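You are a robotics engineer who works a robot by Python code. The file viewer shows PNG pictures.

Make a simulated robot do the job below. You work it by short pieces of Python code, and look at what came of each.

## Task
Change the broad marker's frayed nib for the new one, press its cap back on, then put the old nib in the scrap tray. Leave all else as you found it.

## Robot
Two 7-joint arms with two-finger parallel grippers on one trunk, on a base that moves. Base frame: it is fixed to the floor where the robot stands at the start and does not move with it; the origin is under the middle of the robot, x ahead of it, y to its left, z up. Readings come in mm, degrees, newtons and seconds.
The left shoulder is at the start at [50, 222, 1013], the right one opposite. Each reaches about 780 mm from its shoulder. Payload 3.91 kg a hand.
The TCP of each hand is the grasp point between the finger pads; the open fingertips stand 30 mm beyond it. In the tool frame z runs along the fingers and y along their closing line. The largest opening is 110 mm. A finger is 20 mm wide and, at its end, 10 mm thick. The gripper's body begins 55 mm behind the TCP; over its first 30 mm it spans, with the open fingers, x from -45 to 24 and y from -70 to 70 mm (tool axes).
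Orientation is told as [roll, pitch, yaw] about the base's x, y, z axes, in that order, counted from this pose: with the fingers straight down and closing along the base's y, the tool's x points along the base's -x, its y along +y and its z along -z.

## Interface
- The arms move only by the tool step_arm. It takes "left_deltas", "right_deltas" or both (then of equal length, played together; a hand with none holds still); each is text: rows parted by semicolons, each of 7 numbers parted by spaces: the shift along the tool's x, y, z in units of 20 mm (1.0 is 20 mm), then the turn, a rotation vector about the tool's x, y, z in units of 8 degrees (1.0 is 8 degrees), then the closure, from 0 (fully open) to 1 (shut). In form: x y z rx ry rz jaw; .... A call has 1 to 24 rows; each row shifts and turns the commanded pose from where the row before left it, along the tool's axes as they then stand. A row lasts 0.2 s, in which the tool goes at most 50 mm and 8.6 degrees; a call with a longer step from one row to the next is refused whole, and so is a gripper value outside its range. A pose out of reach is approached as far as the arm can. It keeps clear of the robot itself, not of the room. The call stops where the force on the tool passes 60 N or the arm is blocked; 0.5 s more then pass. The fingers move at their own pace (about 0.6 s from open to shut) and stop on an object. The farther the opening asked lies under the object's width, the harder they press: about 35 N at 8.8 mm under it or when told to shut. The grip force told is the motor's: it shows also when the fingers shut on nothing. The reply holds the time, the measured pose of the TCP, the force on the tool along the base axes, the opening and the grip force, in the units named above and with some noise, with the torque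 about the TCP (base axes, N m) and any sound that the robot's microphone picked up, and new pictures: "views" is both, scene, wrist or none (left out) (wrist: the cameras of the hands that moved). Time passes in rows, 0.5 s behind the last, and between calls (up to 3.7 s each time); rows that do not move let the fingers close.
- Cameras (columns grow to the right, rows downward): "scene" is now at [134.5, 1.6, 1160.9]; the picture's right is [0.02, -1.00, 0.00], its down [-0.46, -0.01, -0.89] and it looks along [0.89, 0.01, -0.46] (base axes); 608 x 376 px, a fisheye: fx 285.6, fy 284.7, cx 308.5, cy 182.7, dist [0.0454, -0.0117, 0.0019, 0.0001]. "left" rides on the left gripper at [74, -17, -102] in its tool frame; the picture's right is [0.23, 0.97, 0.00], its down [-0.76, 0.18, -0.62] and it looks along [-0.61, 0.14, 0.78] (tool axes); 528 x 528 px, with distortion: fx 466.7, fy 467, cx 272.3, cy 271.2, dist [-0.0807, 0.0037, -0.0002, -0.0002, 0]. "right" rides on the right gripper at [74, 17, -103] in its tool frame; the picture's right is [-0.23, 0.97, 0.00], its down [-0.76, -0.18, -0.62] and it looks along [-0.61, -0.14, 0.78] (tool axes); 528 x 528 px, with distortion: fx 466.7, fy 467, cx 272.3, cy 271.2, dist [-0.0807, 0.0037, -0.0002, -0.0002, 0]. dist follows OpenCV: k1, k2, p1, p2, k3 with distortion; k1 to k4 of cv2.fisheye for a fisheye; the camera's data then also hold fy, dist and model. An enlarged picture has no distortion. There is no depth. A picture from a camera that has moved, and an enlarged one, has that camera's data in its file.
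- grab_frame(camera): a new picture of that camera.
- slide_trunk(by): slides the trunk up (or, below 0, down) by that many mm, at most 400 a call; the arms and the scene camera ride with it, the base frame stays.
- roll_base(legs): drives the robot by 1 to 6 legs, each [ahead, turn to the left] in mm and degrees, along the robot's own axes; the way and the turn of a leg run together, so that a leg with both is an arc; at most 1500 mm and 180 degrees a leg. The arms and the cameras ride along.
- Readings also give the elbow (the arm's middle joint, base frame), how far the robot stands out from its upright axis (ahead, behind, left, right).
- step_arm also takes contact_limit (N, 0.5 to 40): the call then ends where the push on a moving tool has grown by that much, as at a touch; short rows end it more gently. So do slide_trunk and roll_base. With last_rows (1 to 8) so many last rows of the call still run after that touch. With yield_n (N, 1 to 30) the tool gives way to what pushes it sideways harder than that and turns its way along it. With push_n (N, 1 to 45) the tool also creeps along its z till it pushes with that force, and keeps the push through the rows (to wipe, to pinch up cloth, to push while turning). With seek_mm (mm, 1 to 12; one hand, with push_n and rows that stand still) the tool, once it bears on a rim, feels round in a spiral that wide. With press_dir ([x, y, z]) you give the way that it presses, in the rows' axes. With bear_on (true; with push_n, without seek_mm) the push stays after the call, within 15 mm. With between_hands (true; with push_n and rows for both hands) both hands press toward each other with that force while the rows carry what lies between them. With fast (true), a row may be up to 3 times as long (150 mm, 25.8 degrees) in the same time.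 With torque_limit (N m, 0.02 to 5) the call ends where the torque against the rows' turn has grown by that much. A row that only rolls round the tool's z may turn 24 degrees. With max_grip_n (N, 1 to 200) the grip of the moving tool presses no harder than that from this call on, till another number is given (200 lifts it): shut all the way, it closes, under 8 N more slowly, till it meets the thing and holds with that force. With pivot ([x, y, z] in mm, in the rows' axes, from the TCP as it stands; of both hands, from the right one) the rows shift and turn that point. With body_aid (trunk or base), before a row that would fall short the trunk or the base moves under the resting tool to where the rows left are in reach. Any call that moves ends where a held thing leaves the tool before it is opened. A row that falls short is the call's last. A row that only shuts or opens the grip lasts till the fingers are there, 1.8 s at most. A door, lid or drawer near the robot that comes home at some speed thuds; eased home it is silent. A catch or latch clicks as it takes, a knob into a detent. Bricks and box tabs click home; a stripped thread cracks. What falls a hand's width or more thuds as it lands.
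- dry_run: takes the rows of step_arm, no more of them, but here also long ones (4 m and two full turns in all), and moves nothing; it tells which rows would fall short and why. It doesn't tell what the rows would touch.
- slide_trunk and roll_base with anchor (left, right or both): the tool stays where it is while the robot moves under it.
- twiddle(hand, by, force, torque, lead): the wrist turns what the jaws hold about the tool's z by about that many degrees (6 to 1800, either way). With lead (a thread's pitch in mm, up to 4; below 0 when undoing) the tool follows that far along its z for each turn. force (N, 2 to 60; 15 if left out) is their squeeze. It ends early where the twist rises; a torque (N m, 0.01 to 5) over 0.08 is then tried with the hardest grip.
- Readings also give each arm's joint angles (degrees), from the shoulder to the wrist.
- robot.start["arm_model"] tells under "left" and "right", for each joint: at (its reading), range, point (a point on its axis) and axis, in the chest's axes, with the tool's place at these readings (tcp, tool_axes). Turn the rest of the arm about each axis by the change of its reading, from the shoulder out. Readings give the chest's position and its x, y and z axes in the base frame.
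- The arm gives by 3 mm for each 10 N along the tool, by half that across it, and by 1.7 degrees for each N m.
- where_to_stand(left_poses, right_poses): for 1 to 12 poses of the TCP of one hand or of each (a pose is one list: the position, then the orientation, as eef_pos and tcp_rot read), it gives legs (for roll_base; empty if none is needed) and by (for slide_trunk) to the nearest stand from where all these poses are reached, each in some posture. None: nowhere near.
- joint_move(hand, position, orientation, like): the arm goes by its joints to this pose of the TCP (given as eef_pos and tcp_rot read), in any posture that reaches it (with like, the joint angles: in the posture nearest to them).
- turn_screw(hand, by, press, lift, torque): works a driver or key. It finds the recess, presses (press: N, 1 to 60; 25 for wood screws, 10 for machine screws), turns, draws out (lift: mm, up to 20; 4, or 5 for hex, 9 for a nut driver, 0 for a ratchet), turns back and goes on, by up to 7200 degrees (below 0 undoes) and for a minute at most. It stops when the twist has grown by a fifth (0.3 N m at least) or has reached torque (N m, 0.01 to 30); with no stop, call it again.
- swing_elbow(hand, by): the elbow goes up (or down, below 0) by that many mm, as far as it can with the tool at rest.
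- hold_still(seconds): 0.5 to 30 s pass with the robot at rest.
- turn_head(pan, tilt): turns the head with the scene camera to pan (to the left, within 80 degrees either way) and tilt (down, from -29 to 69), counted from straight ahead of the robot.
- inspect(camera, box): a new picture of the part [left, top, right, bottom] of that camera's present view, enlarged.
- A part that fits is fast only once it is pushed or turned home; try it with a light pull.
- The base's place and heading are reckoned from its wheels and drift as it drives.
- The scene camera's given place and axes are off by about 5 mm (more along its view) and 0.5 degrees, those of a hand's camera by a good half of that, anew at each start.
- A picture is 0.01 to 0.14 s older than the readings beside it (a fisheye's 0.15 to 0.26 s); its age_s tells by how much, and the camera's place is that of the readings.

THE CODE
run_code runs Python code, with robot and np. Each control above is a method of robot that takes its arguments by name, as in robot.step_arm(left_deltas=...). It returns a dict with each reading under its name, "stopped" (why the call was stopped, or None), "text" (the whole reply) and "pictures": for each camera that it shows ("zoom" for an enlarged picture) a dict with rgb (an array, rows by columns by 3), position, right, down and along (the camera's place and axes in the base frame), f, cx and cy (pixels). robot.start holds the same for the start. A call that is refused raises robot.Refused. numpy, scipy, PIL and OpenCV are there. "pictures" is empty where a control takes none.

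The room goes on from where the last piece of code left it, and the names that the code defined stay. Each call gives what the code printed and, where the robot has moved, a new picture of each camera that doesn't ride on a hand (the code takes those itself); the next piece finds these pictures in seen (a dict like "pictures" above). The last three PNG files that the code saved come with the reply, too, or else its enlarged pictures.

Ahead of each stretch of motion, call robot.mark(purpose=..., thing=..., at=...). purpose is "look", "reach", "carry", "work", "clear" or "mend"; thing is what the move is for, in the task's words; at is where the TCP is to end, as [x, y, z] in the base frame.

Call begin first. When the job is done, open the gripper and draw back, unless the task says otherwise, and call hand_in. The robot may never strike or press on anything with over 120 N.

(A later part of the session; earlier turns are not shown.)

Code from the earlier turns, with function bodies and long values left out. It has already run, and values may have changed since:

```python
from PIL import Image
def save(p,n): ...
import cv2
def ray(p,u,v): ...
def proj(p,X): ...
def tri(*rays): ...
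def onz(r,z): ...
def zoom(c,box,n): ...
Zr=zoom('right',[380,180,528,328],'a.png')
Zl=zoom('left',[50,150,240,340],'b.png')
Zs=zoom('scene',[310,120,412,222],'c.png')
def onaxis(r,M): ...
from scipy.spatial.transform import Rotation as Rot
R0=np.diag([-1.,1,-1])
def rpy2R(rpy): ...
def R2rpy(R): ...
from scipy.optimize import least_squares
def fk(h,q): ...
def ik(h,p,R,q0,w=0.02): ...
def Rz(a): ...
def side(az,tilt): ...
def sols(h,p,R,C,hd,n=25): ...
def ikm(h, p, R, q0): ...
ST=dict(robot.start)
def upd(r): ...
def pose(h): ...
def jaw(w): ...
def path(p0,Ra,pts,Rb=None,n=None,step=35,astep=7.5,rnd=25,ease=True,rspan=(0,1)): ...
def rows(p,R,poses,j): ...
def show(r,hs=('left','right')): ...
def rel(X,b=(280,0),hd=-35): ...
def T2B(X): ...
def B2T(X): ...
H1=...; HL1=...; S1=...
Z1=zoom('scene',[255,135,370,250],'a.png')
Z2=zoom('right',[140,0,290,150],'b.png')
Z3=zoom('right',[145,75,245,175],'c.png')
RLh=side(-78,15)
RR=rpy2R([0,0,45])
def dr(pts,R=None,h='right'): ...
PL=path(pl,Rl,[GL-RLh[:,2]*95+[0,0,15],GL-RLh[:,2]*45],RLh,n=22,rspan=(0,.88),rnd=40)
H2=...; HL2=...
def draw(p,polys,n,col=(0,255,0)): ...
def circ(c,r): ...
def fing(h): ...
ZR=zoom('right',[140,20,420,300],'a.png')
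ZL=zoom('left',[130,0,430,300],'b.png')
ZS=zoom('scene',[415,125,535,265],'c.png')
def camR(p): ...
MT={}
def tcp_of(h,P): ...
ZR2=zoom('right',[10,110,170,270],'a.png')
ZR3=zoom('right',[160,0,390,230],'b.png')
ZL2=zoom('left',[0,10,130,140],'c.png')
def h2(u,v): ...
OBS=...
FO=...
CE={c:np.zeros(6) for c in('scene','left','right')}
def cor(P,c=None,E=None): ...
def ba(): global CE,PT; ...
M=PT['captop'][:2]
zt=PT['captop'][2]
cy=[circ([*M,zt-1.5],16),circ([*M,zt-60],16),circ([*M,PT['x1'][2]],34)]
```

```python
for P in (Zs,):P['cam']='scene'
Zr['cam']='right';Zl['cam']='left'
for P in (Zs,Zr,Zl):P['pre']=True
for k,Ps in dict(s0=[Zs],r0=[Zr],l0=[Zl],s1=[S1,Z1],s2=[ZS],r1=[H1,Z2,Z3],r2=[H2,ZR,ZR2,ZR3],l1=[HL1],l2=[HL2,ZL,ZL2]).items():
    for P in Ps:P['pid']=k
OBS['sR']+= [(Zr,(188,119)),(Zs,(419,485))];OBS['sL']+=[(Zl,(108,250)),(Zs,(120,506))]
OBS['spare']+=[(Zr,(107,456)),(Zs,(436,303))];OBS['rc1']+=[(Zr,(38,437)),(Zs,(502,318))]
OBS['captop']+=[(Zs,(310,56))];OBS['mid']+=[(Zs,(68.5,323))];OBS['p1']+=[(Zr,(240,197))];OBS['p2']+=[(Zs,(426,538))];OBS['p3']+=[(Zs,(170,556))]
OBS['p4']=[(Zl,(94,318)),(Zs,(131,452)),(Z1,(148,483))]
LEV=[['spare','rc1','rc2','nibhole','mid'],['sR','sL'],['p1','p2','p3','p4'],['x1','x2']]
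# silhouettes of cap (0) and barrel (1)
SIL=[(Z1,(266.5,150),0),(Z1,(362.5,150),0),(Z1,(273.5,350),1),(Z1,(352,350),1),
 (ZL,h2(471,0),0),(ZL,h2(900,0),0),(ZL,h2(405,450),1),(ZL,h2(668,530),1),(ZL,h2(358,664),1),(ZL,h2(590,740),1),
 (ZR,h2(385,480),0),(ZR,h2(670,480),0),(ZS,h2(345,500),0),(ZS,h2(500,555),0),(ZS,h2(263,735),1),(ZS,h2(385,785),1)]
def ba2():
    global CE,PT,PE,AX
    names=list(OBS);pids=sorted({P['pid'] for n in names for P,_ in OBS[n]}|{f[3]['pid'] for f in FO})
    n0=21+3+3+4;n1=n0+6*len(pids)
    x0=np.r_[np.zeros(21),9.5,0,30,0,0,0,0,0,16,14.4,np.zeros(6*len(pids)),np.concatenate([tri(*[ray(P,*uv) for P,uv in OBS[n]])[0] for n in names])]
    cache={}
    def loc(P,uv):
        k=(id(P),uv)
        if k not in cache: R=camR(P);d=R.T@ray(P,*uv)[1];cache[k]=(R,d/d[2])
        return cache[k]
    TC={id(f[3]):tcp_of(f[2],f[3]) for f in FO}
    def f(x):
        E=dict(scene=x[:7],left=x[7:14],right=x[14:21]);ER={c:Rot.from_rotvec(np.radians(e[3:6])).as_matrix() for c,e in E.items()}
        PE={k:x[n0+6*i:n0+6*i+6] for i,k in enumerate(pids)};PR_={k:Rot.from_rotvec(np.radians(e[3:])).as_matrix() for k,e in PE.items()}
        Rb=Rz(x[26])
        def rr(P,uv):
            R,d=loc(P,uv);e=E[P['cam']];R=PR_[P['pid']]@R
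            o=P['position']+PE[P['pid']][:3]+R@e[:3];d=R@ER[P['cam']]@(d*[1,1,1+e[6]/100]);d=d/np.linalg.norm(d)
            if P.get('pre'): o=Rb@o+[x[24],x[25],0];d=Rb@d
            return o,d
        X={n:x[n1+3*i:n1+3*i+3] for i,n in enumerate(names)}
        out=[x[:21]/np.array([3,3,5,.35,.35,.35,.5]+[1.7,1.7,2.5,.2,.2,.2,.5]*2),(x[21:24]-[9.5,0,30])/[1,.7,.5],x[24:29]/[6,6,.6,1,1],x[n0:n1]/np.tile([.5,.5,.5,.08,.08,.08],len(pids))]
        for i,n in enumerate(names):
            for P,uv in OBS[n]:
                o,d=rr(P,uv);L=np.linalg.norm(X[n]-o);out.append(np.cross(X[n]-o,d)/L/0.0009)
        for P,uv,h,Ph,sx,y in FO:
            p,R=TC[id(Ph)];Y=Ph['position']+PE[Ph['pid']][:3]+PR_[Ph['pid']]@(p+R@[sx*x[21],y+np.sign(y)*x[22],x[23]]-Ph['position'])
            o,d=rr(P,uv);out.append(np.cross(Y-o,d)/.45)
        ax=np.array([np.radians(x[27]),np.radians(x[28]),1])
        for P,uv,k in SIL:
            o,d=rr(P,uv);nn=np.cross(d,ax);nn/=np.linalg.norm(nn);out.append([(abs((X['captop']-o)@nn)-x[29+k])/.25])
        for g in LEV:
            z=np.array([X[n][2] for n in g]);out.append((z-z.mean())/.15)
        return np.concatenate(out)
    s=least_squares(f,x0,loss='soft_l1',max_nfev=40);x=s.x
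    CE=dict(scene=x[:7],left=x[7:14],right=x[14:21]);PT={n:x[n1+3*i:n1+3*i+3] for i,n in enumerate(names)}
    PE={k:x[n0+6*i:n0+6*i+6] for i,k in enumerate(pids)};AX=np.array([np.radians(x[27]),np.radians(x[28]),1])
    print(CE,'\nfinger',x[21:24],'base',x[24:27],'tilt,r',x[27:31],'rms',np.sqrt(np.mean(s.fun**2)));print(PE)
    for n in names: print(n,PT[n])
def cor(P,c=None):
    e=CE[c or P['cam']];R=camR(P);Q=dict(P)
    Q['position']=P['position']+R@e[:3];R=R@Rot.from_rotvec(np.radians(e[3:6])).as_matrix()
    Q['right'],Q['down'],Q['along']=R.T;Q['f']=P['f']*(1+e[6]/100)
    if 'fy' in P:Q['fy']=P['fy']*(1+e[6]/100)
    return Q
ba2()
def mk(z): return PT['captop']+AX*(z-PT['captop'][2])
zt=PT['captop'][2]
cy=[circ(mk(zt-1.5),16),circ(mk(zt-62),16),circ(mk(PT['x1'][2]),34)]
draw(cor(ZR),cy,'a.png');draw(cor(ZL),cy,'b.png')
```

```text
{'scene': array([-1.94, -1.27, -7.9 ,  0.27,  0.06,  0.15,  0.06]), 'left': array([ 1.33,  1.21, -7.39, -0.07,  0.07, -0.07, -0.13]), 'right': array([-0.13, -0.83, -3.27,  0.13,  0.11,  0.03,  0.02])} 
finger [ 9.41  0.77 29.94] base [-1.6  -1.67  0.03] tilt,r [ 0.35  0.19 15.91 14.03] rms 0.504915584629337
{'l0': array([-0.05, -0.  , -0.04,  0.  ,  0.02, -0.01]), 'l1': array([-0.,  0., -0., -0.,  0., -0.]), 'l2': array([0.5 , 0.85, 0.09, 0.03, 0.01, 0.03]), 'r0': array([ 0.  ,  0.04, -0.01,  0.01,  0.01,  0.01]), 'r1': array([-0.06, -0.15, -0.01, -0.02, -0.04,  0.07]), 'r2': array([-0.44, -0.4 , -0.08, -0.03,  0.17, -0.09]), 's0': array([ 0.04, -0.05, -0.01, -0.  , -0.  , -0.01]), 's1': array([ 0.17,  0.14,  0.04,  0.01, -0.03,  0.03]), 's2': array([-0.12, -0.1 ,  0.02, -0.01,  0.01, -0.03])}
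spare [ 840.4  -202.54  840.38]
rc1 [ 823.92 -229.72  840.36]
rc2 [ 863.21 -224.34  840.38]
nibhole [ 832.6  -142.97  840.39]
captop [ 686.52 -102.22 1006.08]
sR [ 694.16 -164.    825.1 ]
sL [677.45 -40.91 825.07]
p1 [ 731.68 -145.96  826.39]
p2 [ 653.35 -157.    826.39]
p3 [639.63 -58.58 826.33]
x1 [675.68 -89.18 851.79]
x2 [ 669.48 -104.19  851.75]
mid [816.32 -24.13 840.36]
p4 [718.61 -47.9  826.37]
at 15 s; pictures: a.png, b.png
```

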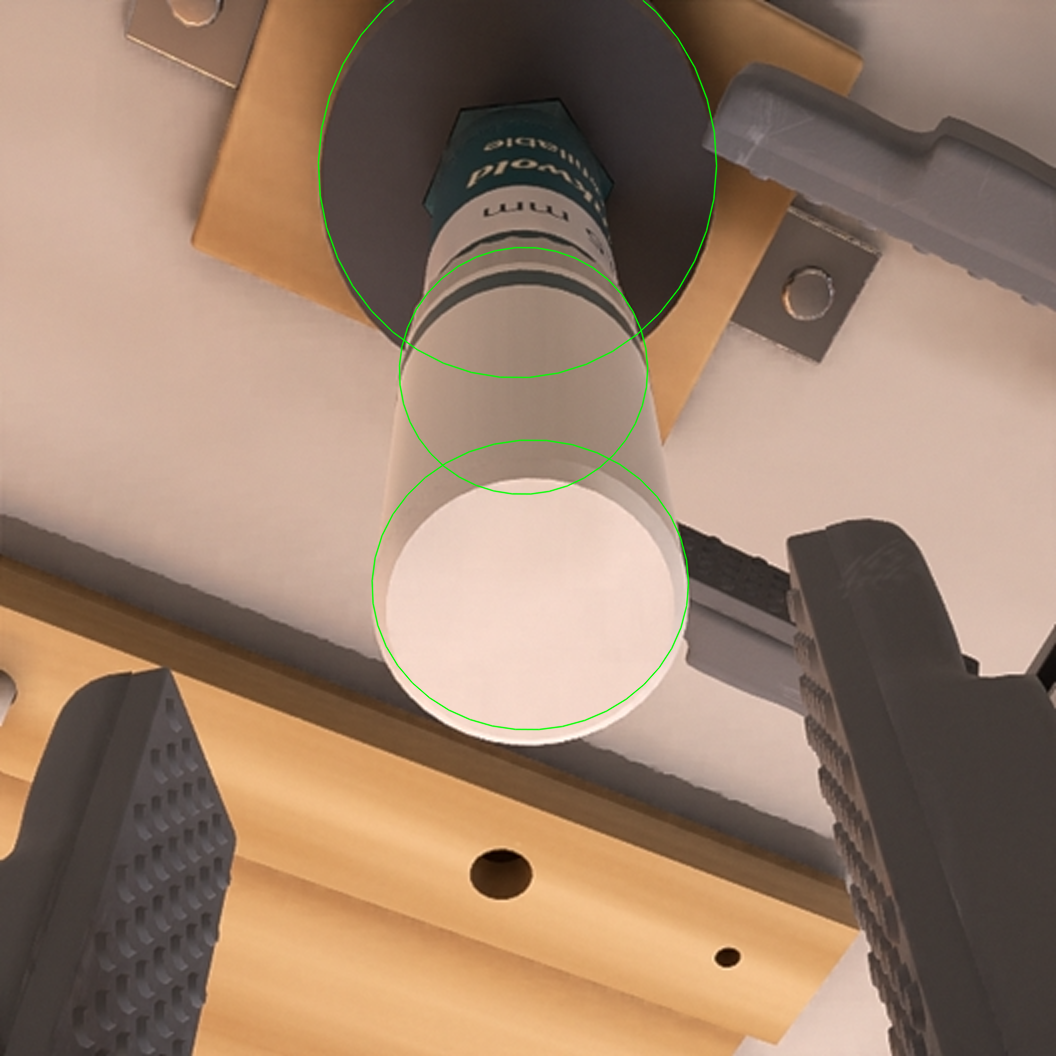

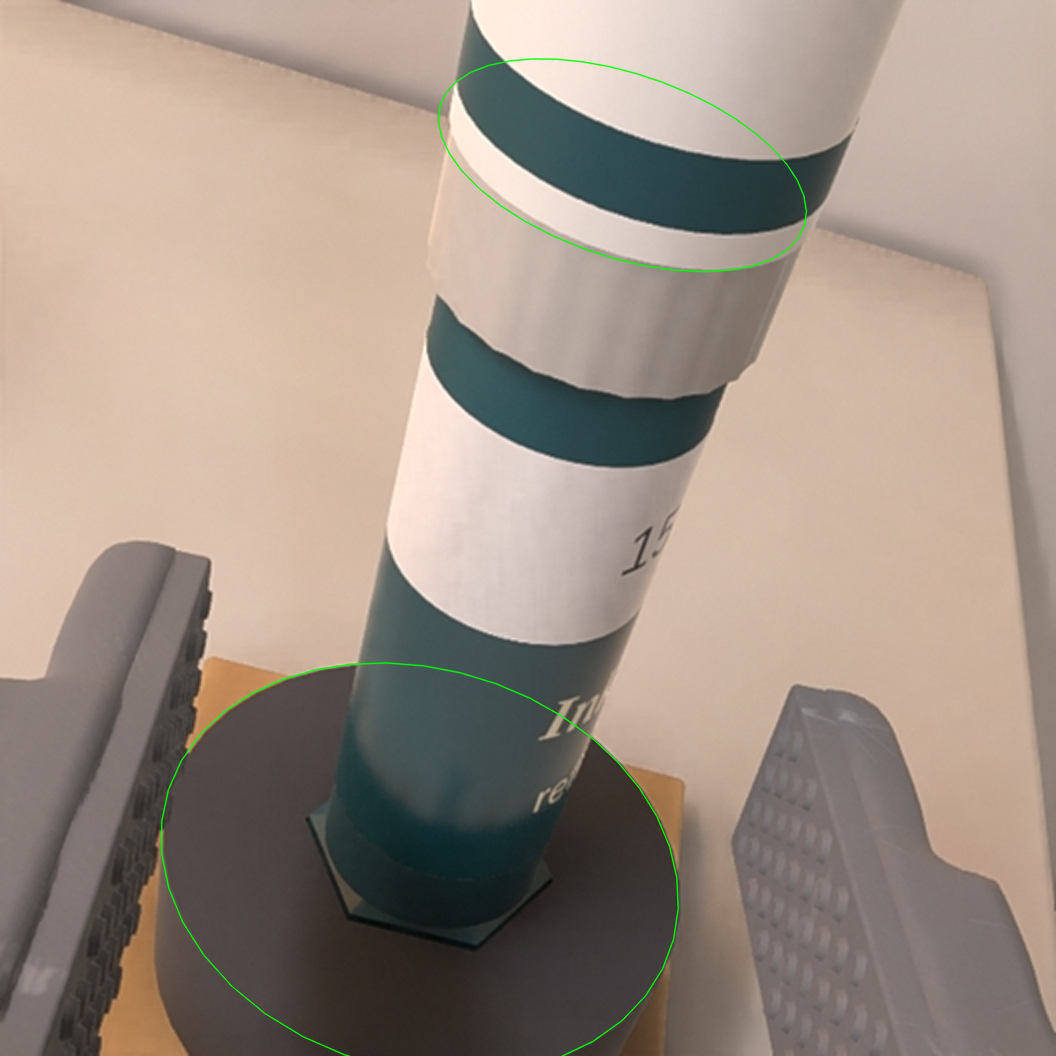

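```python
CMD={}
for h,P in (('left',ZL),('right',ZR)):
    p,R=tcp_of(h,P);e=PE[P['pid']];dR=Rot.from_rotvec(np.radians(e[3:])).as_matrix()
    CMD[h]=(P['position']+e[:3]+dR@(p-P['position']),dR@R);print(h,CMD[h][0],R2rpy(CMD[h][1]))
def run(L=None,R=None,**kw):
    a={}
    for h,s in (('left',L),('right',R)):
        if s is not None: a[h+'_deltas']=rows(*CMD[h],s[0],s[1])
    r=upd(robot.step_arm(**a,**kw))
    for h,s in (('left',L),('right',R)):
        if s is not None: CMD[h]=s[0][-1]
    show(r)
    for h in CMD: print('  cmd',h,CMD[h][0])
    return r
def grab(c,n=None):
    P=robot.grab_frame(camera=c)['pictures'][c];P['cam']=c
    if n: save(P,n)
    return P
def zoom(c,box,n=None):
    p=robot.inspect(camera=c,box=[int(round(x)) for x in box])['pictures']['zoom'];p['cam']=c
    if n: save(p,n)
    return p
GL=mk(905)-RLh[:,2]*8; GC=mk(990)+[0,0,12]
PL=path(*CMD['left'],[GL-RLh[:,2]*28,GL],RLh,n=6,rnd=10);PR=path(*CMD['right'],[GC+[0,0,35],GC],RR,n=6,rnd=10)
robot.mark(purpose='reach',thing='marker barrel and its cap',at=GC.round().tolist())
r=run((PL+PL[-1:]*3,[jaw(56)]*4+[jaw(46),jaw(40),jaw(34),1,1]),(PR+PR[-1:]*3,[jaw(54)]*4+[jaw(48),jaw(44),jaw(38),1,1]))
H3=grab('right','a.png');HL3=grab('left','b.png');ZS3=zoom('scene',[415,135,515,235],'c.png')
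print(tcp_of('right',H3)[0],tcp_of('left',HL3)[0])
```

```text
left [676.94 -54.6  904.88] [  0.52  75.17 102.37]
right [ 687.07 -106.1  1056.57] [ 0.1   0.33 44.89]
stopped: None t 17.2
left eef_pos=[685.4, -94.5, 906.7] tcp_rot=[-0.2, 74.8, 101.7] force=[-2.6, 0.0, 0.8] wrist_torque=[-0.01, 0.07, -0.01] width=26.9 finger_force=34.9 elbow=[532.6, 340.9, 1025.0] joint angles=[77.1, -16.2, -102.4, 60.7, -19.4, 7.4, -79.2]
right eef_pos=[685.6, -102.7, 1001.6] tcp_rot=[-0.5, -0.2, 45.0] force=[1.1, 0.0, -0.2] wrist_torque=[-0.04, -0.03, 0.0] width=31.0 finger_force=34.9 elbow=[486.9, 72.2, 1310.4] joint angles=[143.0, -18.6, 137.6, 105.7, -137.6, -61.7, -89.0]
   left joints allow a turn about the tool's z of: [130.0, -320.0]
   right joints allow a turn about the tool's z of: [10.0, -90.0]
   robot x, y, heading: [235.3, 175.4, 8.8]
   stands out: [459.0, 293.0, 293.0, 399.0]
   chest position: [235.1, 173.9, 1094.2]
   head pan, tilt: [-11.9, 36.0]
  cmd left [684.3  -94.99 907.07]
  cmd right [ 686.42 -102.27 1002.  ]
[ 686.29 -101.35 1002.35] [685.8  -95.35 906.65]
at 17 s; pictures: scene, a.png, b.png, c.png
```

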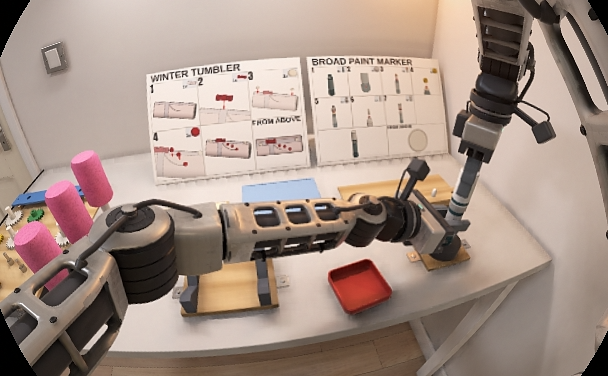

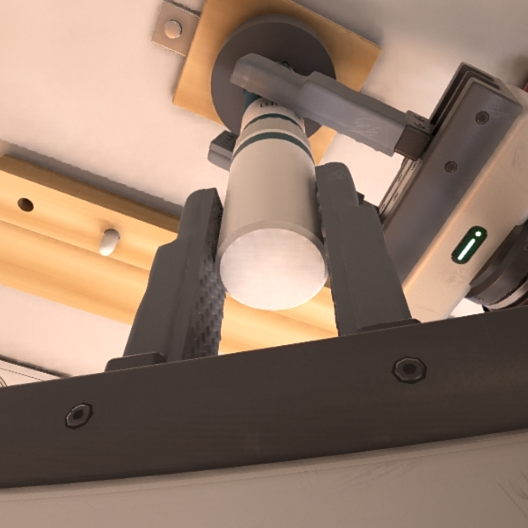

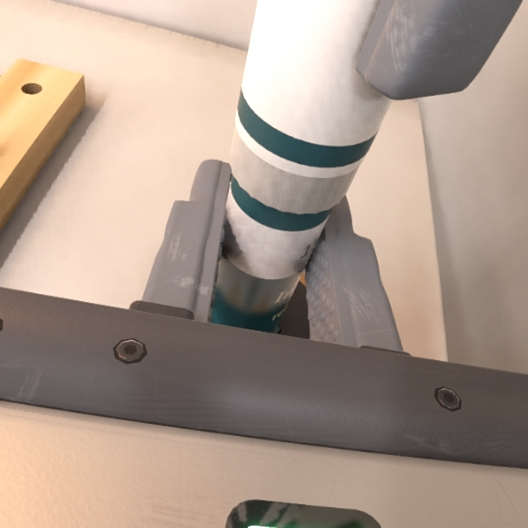

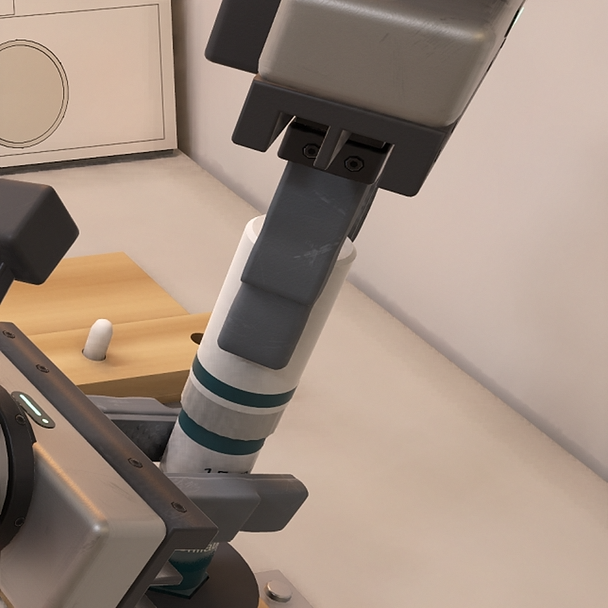

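```python
CAPREF=zoom('left',[210,60,400,250]);CAPREF_R=zoom('right',[165,90,385,310])
robot.mark(purpose='work',thing="marker's cap",at=(GC+[0,0,72]).round().tolist())
r=run(R=(path(*CMD['right'],[GC+[0,0,20]],n=6),1),contact_limit=36)
if not r['stopped'] and abs(r['right_force'][2])<5 and abs(r['left_force'][2])<5:
    t=grab('left');dif=np.abs(t['rgb'][180:280,230:320].astype(float)-HL3['rgb'][180:280,230:320]).mean();print('barrel change',dif)
    if dif<25: r=run(R=(path(*CMD['right'],[GC+[0,0,72]],n=4),1))
H4=grab('right','a.png');HL4=grab('left','b.png');ZS4=zoom('scene',[420,125,520,225],'c.png')
```

```text
stopped: None t 18.7
left eef_pos=[685.5, -94.5, 906.7] tcp_rot=[0.3, 74.8, 102.3] force=[-2.9, -0.7, -0.1] wrist_torque=[0.02, 0.13, 0.01] width=26.9 finger_force=34.9 elbow=[534.9, 340.0, 1024.3] joint angles=[77.1, -16.2, -102.5, 60.7, -19.4, 7.5, -79.1]
right eef_pos=[685.3, -103.6, 1020.4] tcp_rot=[-0.5, -0.1, 45.0] force=[-0.9, -0.6, -0.5] wrist_torque=[0.0, 0.0, -0.01] width=31.0 finger_force=35.0 elbow=[480.5, 71.1, 1316.4] joint angles=[144.4, -19.3, 136.2, 104.4, -138.8, -65.0, -88.3]
   right joints allow a turn about the tool's z of: [10.0, -90.0]
   robot x, y, heading: [235.3, 175.4, 8.8]
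   stands out: [459.0, 293.0, 293.0, 399.0]
   chest position: [235.0, 173.9, 1094.2]
   head pan, tilt: [-11.9, 36.0]
   heard: pop
  cmd left [684.3  -94.99 907.07]
  cmd right [ 686.42 -102.27 1022.  ]
barrel change 6.280888888888889
stopped: None t 20.0
left eef_pos=[685.5, -94.5, 906.7] tcp_rot=[0.3, 74.8, 102.3] force=[-3.5, 0.5, -0.4] wrist_torque=[0.07, 0.11, 0.01] width=26.9 finger_force=35.1 elbow=[534.9, 340.0, 1024.3] joint angles=[77.0, -16.2, -102.5, 60.7, -19.4, 7.5, -79.2]
right eef_pos=[686.5, -102.9, 1072.9] tcp_rot=[-0.4, -0.2, 44.9] force=[0.6, 0.2, -0.7] wrist_torque=[-0.02, 0.06, -0.02] width=31.0 finger_force=34.8 elbow=[466.4, 72.4, 1326.5] joint angles=[148.3, -19.9, 133.6, 99.5, -142.7, -73.2, -85.8]
   right joints allow a turn about the tool's z of: [10.0, -90.0]
   robot x, y, heading: [235.4, 175.4, 8.8]
   stands out: [459.0, 293.0, 293.0, 400.0]
   chest position: [235.1, 173.9, 1094.5]
   head pan, tilt: [-11.9, 36.0]
  cmd left [684.3  -94.99 907.07]
  cmd right [ 686.42 -102.27 1074.  ]
at 20 s; pictures: scene, a.png, b.png, c.png
```

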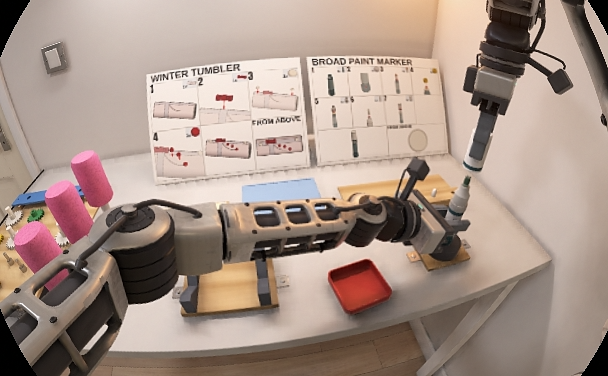

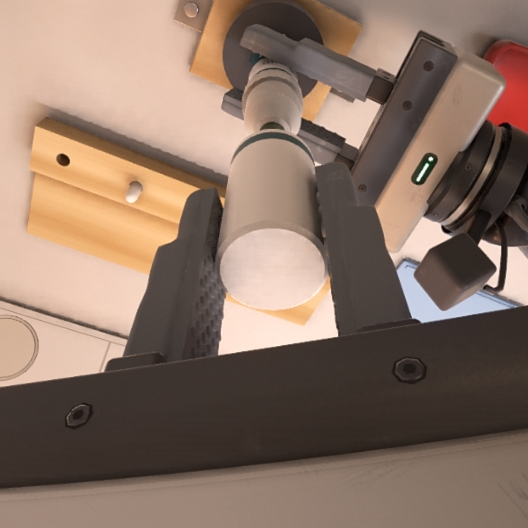

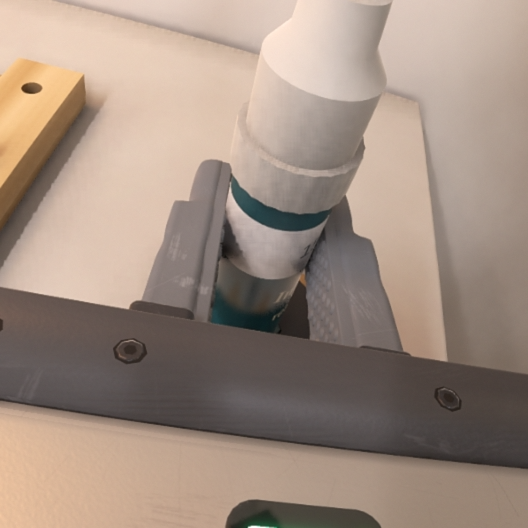

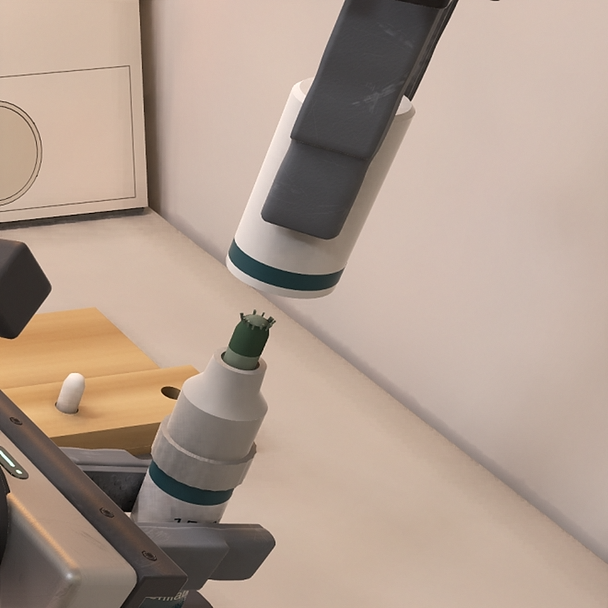

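```python
Q=cor(ZS4)
for n,uv in dict(nose=(240,359),nibtop=(256,320)).items(): print(n,onaxis(ray(Q,*uv),GC[:2]))
OLDREF=zoom('scene',[445,165,485,205],'c.png')
CAPXY=np.array([758,-225.])
robot.mark(purpose='carry',thing="marker's cap",at=[758,-225,877])
PR=path(*CMD['right'],[[722,-163,1070],[*CAPXY,970],[*CAPXY,885]],rnd=45)
d=robot.dry_run(right_deltas=rows(*CMD['right'],PR,1))['text'];print(d)
assert d.startswith('every')
r=run(R=(PR,1))
H5=grab('right','a.png')
r=run(R=(path(*CMD['right'],[[*CAPXY,871]],n=8,ease=False),1),contact_limit=3)
H6=grab('right','a.png');print(tcp_of('right',H6)[0]);ZS6=zoom('scene',[420,150,520,250],'b.png')
```

```text
nose [ 687.5 -101.1  979.4]
nibtop [ 687.6 -100.9  995.6]
every row is in reach
stopped: None t 22.2
left eef_pos=[685.5, -94.5, 906.7] tcp_rot=[0.3, 74.8, 102.2] force=[-2.8, -0.2, -0.6] wrist_torque=[-0.01, 0.16, 0.03] width=26.9 finger_force=35.4 elbow=[534.9, 340.0, 1024.3] joint angles=[76.9, -16.2, -102.4, 60.6, -19.4, 7.5, -79.3]
right eef_pos=[756.4, -224.3, 885.2] tcp_rot=[-0.2, -0.2, 45.0] force=[0.2, -0.2, -1.2] wrist_torque=[-0.02, 0.01, 0.01] width=31.0 finger_force=34.8 elbow=[595.5, -16.8, 1202.1] joint angles=[113.1, 1.3, 126.3, 79.1, -123.4, -61.9, -100.6]
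   right joints allow a turn about the tool's z of: [280.0, -80.0]
   robot x, y, heading: [235.3, 175.4, 8.8]
   stands out: [509.0, 293.0, 293.0, 531.0]
   chest position: [234.6, 173.9, 1095.1]
   head pan, tilt: [-11.9, 36.0]
  cmd left [684.3  -94.99 907.07]
  cmd right [ 758. -225.  885.]
stopped: stopped in row 7 (right hand): the force on the tool changed by as much as was asked; the commanded pose now lies on the row's line, as far along as the tool got t 24.0
left eef_pos=[685.5, -94.4, 906.7] tcp_rot=[0.5, 74.8, 102.5] force=[-1.2, -0.2, -0.4] wrist_torque=[-0.02, 0.1, -0.02] width=26.9 finger_force=35.2 elbow=[534.8, 341.9, 1027.7] joint angles=[76.9, -16.1, -102.4, 60.7, -19.4, 7.4, -79.3]
right eef_pos=[759.4, -223.9, 876.5] tcp_rot=[-0.2, -0.2, 45.0] force=[-0.4, 0.4, -0.3] wrist_torque=[0.0, -0.02, 0.0] width=30.9 finger_force=34.7 elbow=[598.2, -20.4, 1194.3] joint angles=[112.0, 1.6, 126.6, 78.5, -122.8, -61.4, -100.8]
   right joints allow a turn about the tool's z of: [280.0, -80.0]
   robot x, y, heading: [235.4, 175.4, 8.8]
   stands out: [510.0, 293.0, 293.0, 532.0]
   chest position: [234.7, 173.9, 1095.0]
   head pan, tilt: [-11.9, 36.0]
   stopped in row 7 (right hand): the force on the tool changed by as much as was asked; the commanded pose now lies on the row's line, as far along as the tool got
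  cmd left [684.3  -94.99 907.07]
  cmd right [ 758. -225.  871.]
[ 758.45 -224.76  877.47]
at 24 s; pictures: scene, c.png, a.png, b.png
```

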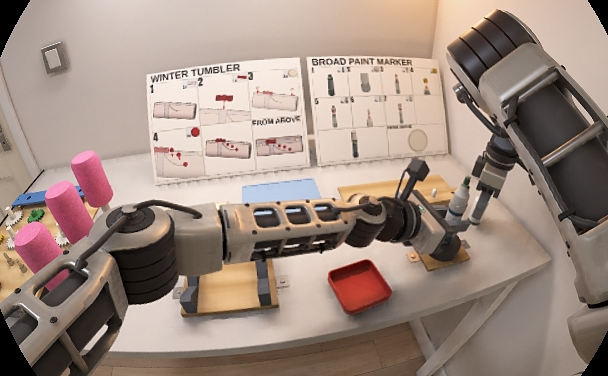

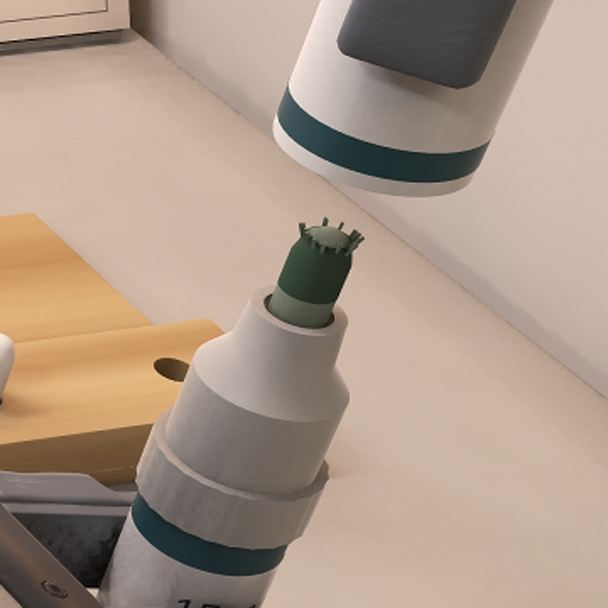

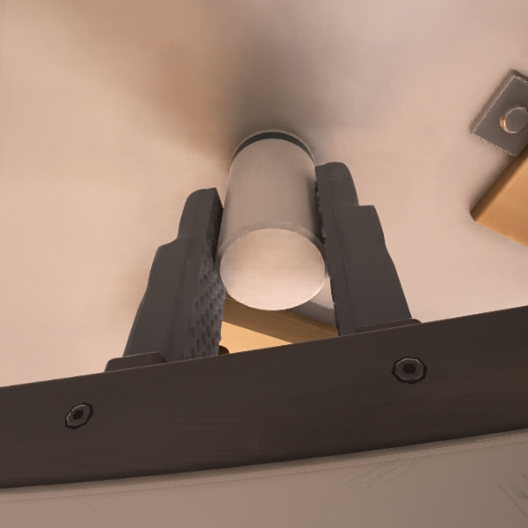

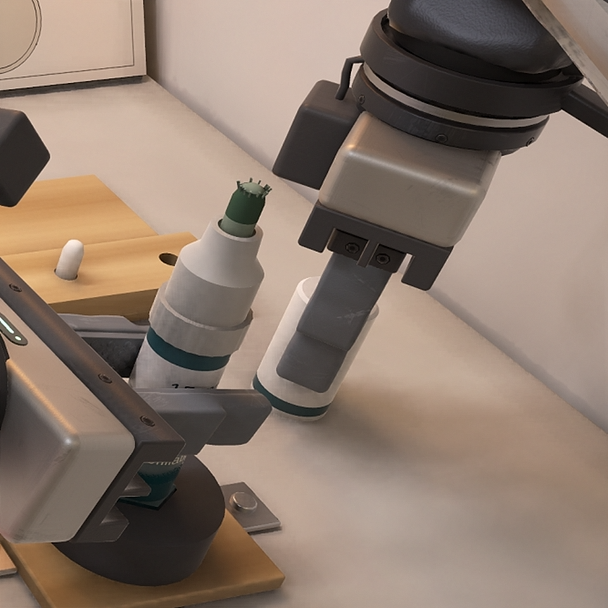

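```python
CAPP=np.r_[CAPXY,876.9];CMD['right']=(CAPP.copy(),rpy2R([-.35,-.18,45]))
robot.mark(purpose='reach',thing='frayed nib',at=[687,-102,1013])
NB=np.array([686.8,-101.8])
PR=path(*CMD['right'],[[*CAPXY,975],[727,-171,1048],[*NB,1048],[*NB,1036]],RR,rnd=40,step=32)
n=len(PR)
r=run(R=([CMD['right']]+PR,[jaw(48)]*5+list(np.linspace(jaw(48),jaw(28),n-4))))
H7=grab('right');ZR7=zoom('right',[190,110,350,270],'a.png');ZS7=zoom('scene',[440,150,500,210],'b.png');print(tcp_of('right',H7)[0],R2rpy(tcp_of('right',H7)[1]))
```

```text
stopped: None t 27.5
left eef_pos=[685.4, -94.5, 906.7] tcp_rot=[0.1, 74.9, 102.0] force=[-1.6, -0.9, 0.1] wrist_torque=[0.01, 0.06, 0.02] width=26.9 finger_force=35.2 elbow=[534.8, 341.9, 1027.7] joint angles=[76.8, -16.2, -102.4, 60.7, -19.5, 7.5, -79.3]
right eef_pos=[685.9, -101.4, 1035.5] tcp_rot=[0.2, -0.1, 45.0] force=[0.8, 0.6, -1.1] wrist_torque=[0.01, 0.0, 0.04] width=27.9 finger_force=0.0 elbow=[477.5, 73.4, 1320.3] joint angles=[145.3, -19.7, 135.2, 103.0, -139.7, -67.9, -87.7]
   right joints allow a turn about the tool's z of: [0.0, -90.0]
   robot x, y, heading: [235.4, 175.4, 8.8]
   stands out: [459.0, 293.0, 293.0, 399.0]
   chest position: [234.7, 173.9, 1095.4]
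   head pan, tilt: [-11.9, 36.0]
  cmd left [684.3  -94.99 907.07]
  cmd right [ 686.8 -101.8 1036. ]
[ 685.38 -102.61 1036.19] [ 0.1   0.06 44.85]
at 28 s; pictures: scene, a.png, b.png
```

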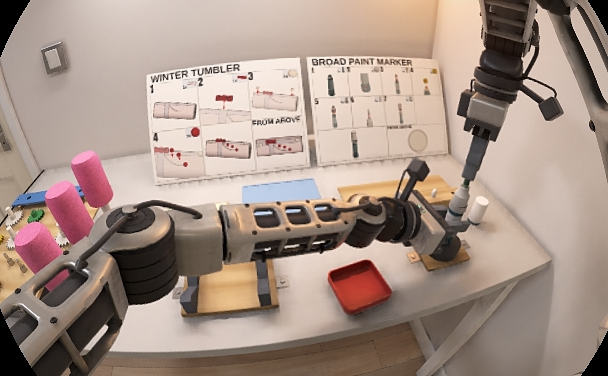

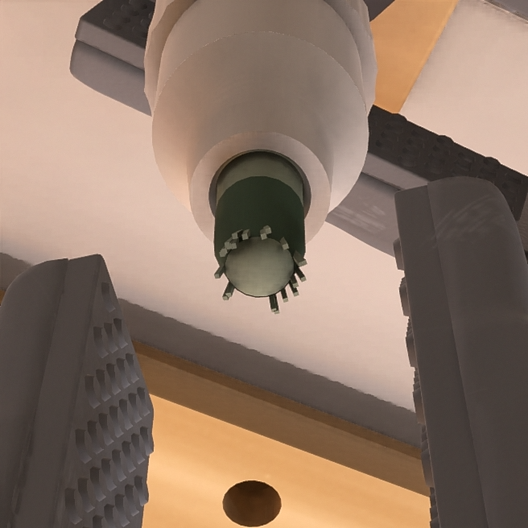

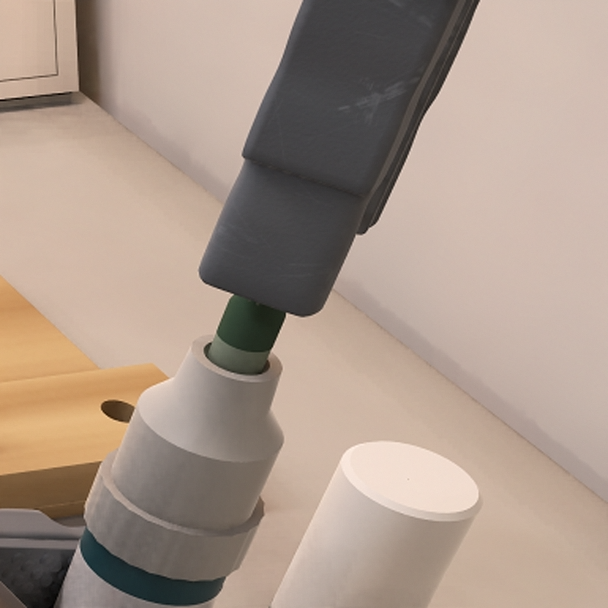

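```python
def own(P,T=None,h='right'):
    p,R=CMD[h] if T is None else T;Q=dict(P);Q['position']=p+R@MT[h][0];Q['right'],Q['down'],Q['along']=(R@MT[h][1]).T
    return cor(Q,h)
A7=own(ZR7);S7=cor(ZS7)
def tool(X): return CMD['right'][1].T@(np.array(X)-CMD['right'][0])
X=tri(ray(A7,260,196),ray(S7,237,355));print('nose',X,tool(X[0]))
X=tri(ray(A7,259,269),ray(cor(OLDREF),328,234));print('top',X,tool(X[0]))
def fing2(w):
    p,R=CMD['right'];w=w/2+.77
    return [[p+R@np.array([x,s*y,30]) for x,y in((-9.4,w),(9.4,w),(9.4,w+9),(-9.4,w+9))] for s in(1,-1)]
NOSE=tri(ray(A7,260,196),ray(S7,237,355))[0]
cy=[circ(NOSE,6),circ(NOSE,8.3),circ(NOSE+[0,0,11],5)]
draw(A7,cy+fing2(28),'a.png');draw(S7,cy+fing2(28),'b.png')
```

```text
nose (array([ 688.3, -101.9,  978.4]), [0.1, 0.1]) [-0.99 -1.13 57.6 ]
top (array([ 688.8, -101.7,  995.2]), [0.0, 0.0]) [-1.48 -1.34 40.8 ]
at 28 s; pictures: a.png, b.png
```

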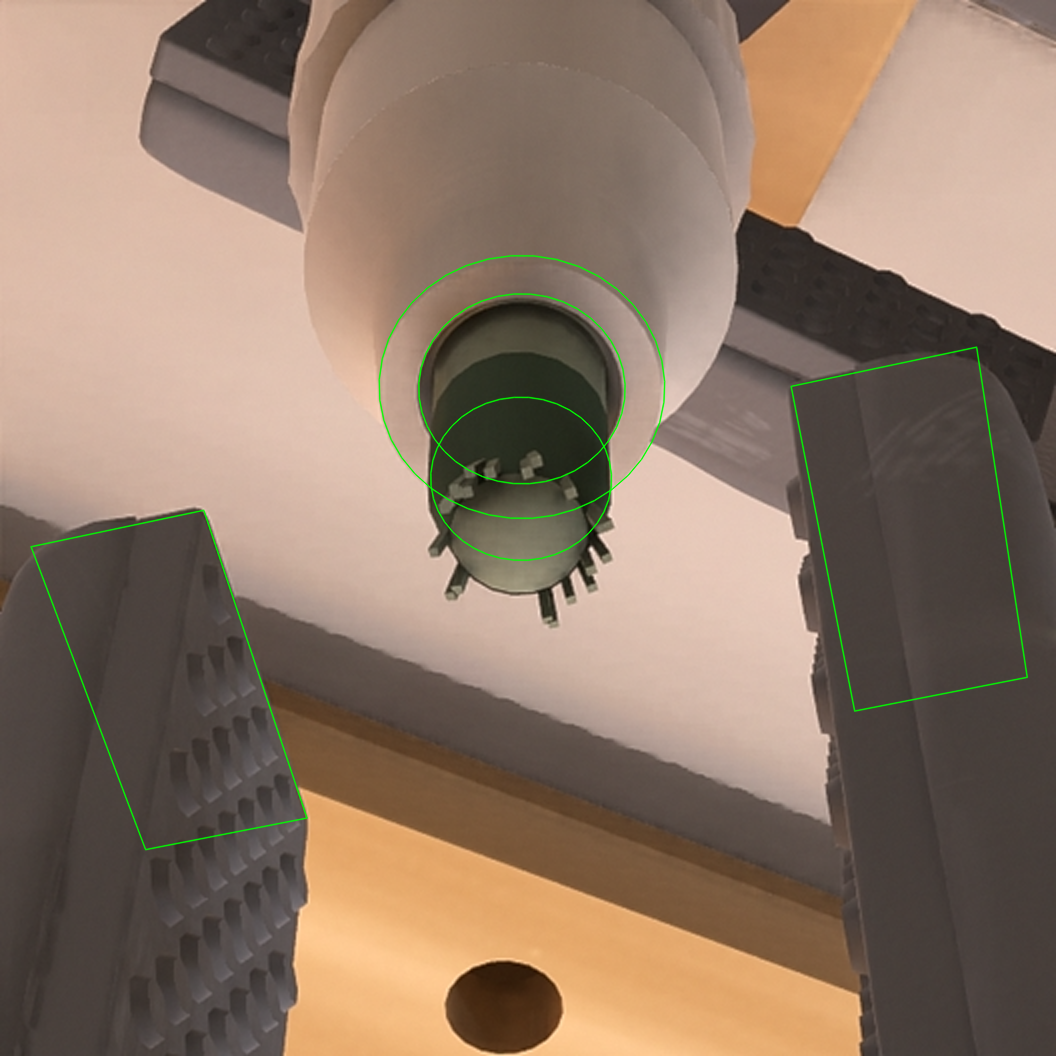

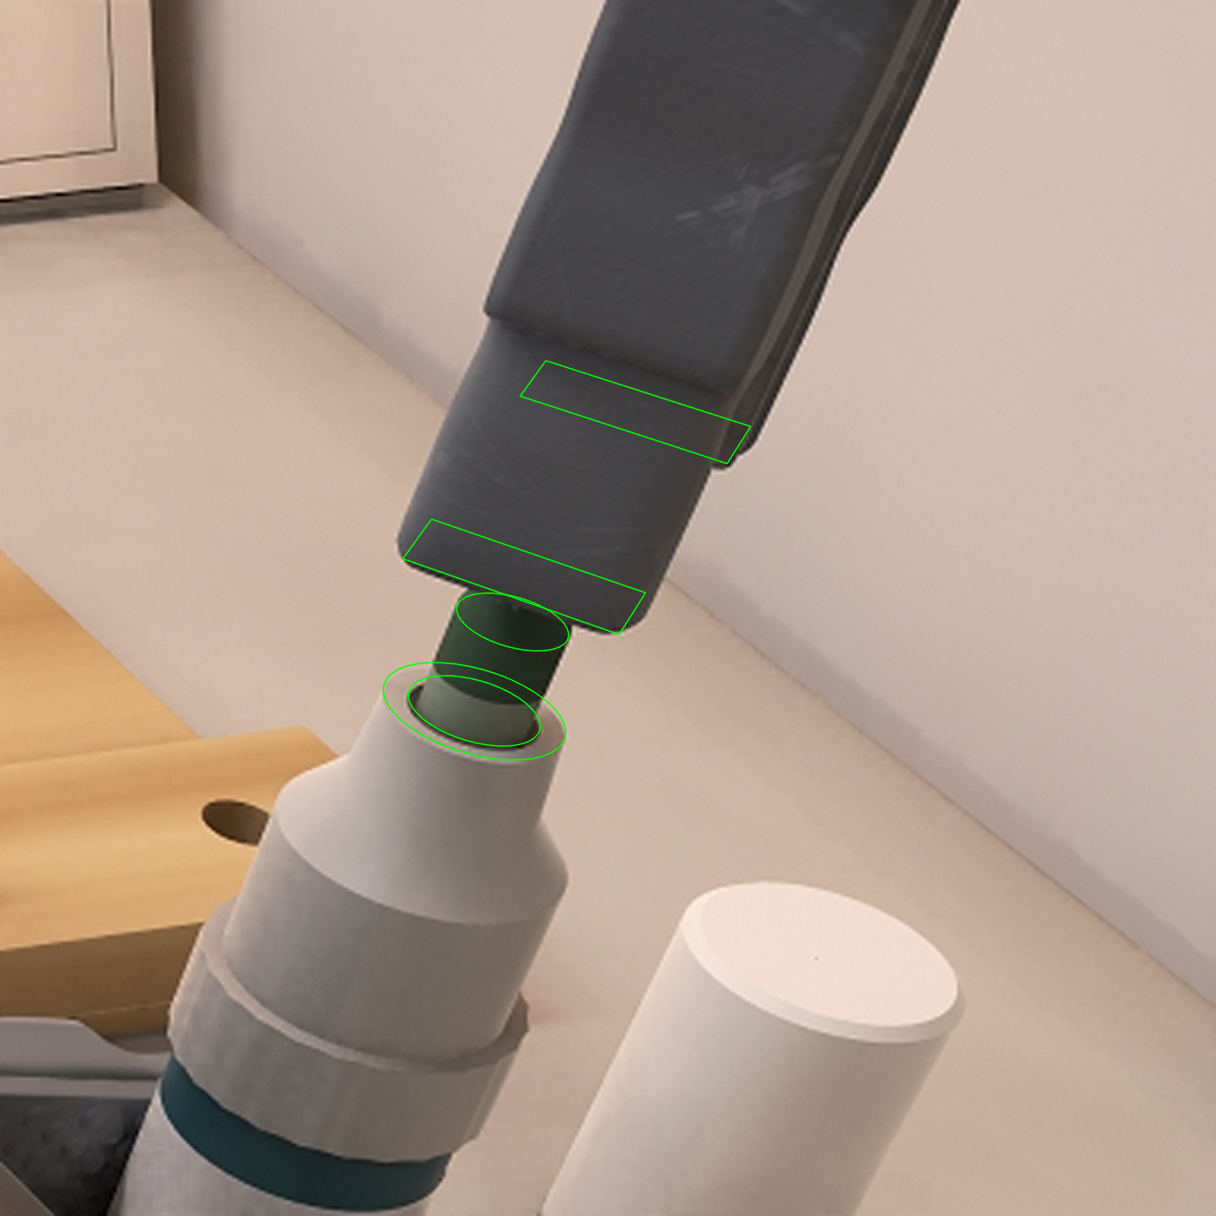

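```python
NOSE=np.array([688.4,-101.8,978.2]);GN=NOSE+[0,0,32.6]
robot.mark(purpose='reach',thing='frayed nib',at=GN.round().tolist())
PR=path(*CMD['right'],[GN+[0,0,12],GN],n=4,rnd=5)
r=run(R=(PR+PR[-1:],[jaw(28),jaw(24),jaw(20),jaw(20),1]),max_grip_n=22)
ZR8=zoom('right',[190,110,350,270],'a.png');ZS8=zoom('scene',[440,150,500,210])
robot.mark(purpose='work',thing='frayed nib',at=(GN+[0,0,36]).round().tolist())
r=run(R=(path(*CMD['right'],[GN+[0,0,4]],n=8,ease=False),1),contact_limit=2.5)
ZR9=zoom('right',[190,110,350,270],'b.png');ZS9=zoom('scene',[440,150,500,210],'c.png')
```

```text
stopped: None t 29.3
left eef_pos=[685.5, -94.7, 906.7] tcp_rot=[0.6, 74.9, 102.5] force=[0.7, -0.3, 0.2] wrist_torque=[0.0, 0.06, 0.03] width=26.9 finger_force=35.7 elbow=[536.7, 340.0, 1024.4] joint angles=[76.8, -16.2, -102.4, 60.6, -19.4, 7.5, -79.3]
right eef_pos=[688.7, -100.1, 1010.0] tcp_rot=[0.3, -0.1, 45.0] force=[-0.8, 0.1, 0.1] wrist_torque=[0.01, -0.02, -0.01] width=8.5 finger_force=21.0 elbow=[486.8, 72.8, 1309.1] joint angles=[142.5, -19.1, 136.3, 104.0, -137.5, -64.5, -88.9]
   right joints allow a turn about the tool's z of: [10.0, -90.0]
   robot x, y, heading: [235.4, 175.4, 8.8]
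   stands out: [461.0, 293.0, 293.0, 399.0]
   chest position: [234.7, 173.9, 1095.4]
   head pan, tilt: [-11.9, 36.0]
  cmd left [684.3  -94.99 907.07]
  cmd right [ 688.4 -101.8 1010.8]
stopped: stopped in row 6 (right hand): the force on the tool changed by as much as was asked; the commanded pose now lies on the row's line, as far along as the tool got t 31.0
left eef_pos=[686.3, -95.1, 907.6] tcp_rot=[0.2, 74.9, 102.2] force=[0.3, -0.5, 1.0] wrist_torque=[0.01, 0.02, 0.02] width=26.9 finger_force=35.2 elbow=[533.6, 340.4, 1028.2] joint angles=[77.0, -16.2, -102.4, 60.7, -19.4, 7.4, -79.2]
right eef_pos=[689.0, -100.4, 1011.8] tcp_rot=[0.3, -0.1, 45.0] force=[-0.3, 0.8, -0.3] wrist_torque=[0.0, -0.01, 0.03] width=8.4 finger_force=20.6 elbow=[490.4, 69.7, 1311.7] joint angles=[142.7, -19.1, 136.1, 104.1, -137.5, -64.6, -88.9]
   right joints allow a turn about the tool's z of: [0.0, -90.0]
   robot x, y, heading: [235.4, 175.4, 8.8]
   stands out: [460.0, 293.0, 293.0, 400.0]
   chest position: [234.8, 173.9, 1095.4]
   head pan, tilt: [-11.9, 36.0]
   stopped in row 6 (right hand): the force on the tool changed by as much as was asked; the commanded pose now lies on the row's line, as far along as the tool got
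  cmd left [684.3  -94.99 907.07]
  cmd right [ 688.4 -101.8 1014.8]
at 31 s; pictures: scene, a.png, b.png, c.png
```

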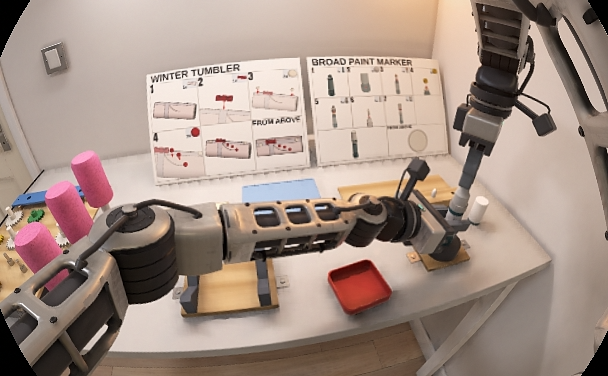

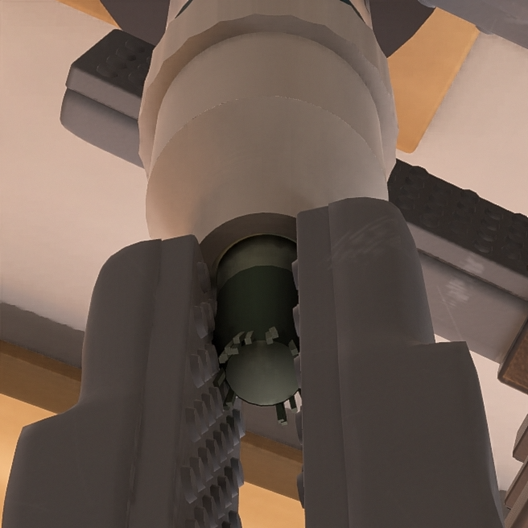

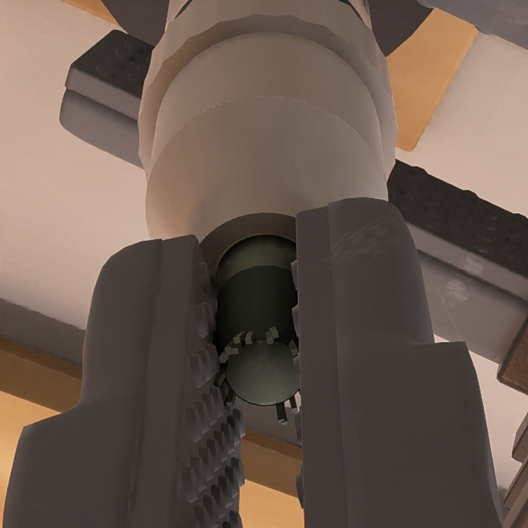

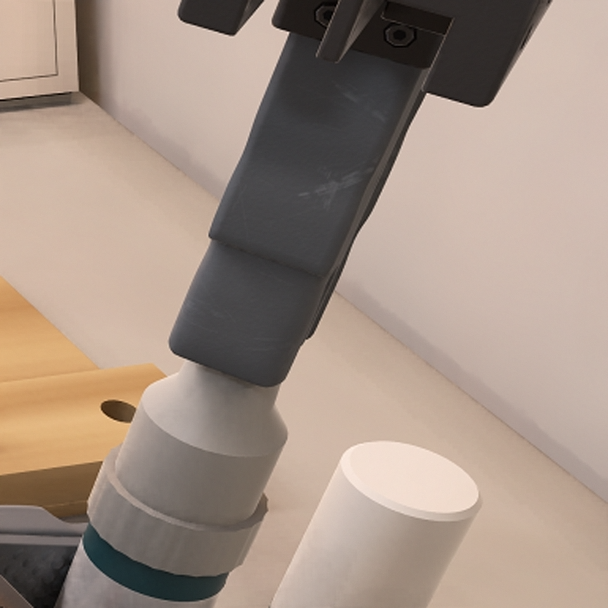

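```python
CMD['right']=(GN+[0,0,.5],RR)
r=run(R=(path(*CMD['right'],[GN+[0,0,36]],n=8),1),contact_limit=25)
ZR10=zoom('right',[190,110,350,270],'a.png');ZS10=zoom('scene',[440,150,500,210],'b.png')
A10=own(ZR10);draw(A10,[circ(NOSE,6),circ(NOSE,8.3)],'a.png')
```

```text
stopped: None t 33.1
left eef_pos=[686.2, -95.1, 907.5] tcp_rot=[0.2, 74.9, 102.2] force=[-0.8, -0.1, -0.9] wrist_torque=[0.01, -0.03, -0.02] width=26.9 finger_force=34.8 elbow=[533.6, 340.4, 1028.2] joint angles=[77.0, -16.2, -102.4, 60.7, -19.4, 7.4, -79.2]
right eef_pos=[689.3, -101.3, 1046.5] tcp_rot=[0.3, -0.1, 45.0] force=[-0.9, -0.4, 0.1] wrist_torque=[-0.02, 0.01, 0.02] width=8.4 finger_force=21.3 elbow=[477.4, 78.1, 1319.6] joint angles=[145.0, -20.0, 133.6, 101.0, -139.6, -70.5, -87.7]
   right joints allow a turn about the tool's z of: [0.0, -90.0]
   robot x, y, heading: [235.3, 175.4, 8.8]
   stands out: [461.0, 293.0, 293.0, 400.0]
   chest position: [234.8, 173.9, 1095.4]
   head pan, tilt: [-11.9, 36.0]
   heard: pop
  cmd left [684.3  -94.99 907.07]
  cmd right [ 688.4 -101.8 1046.8]
at 33 s; pictures: scene, b.png, a.png
```

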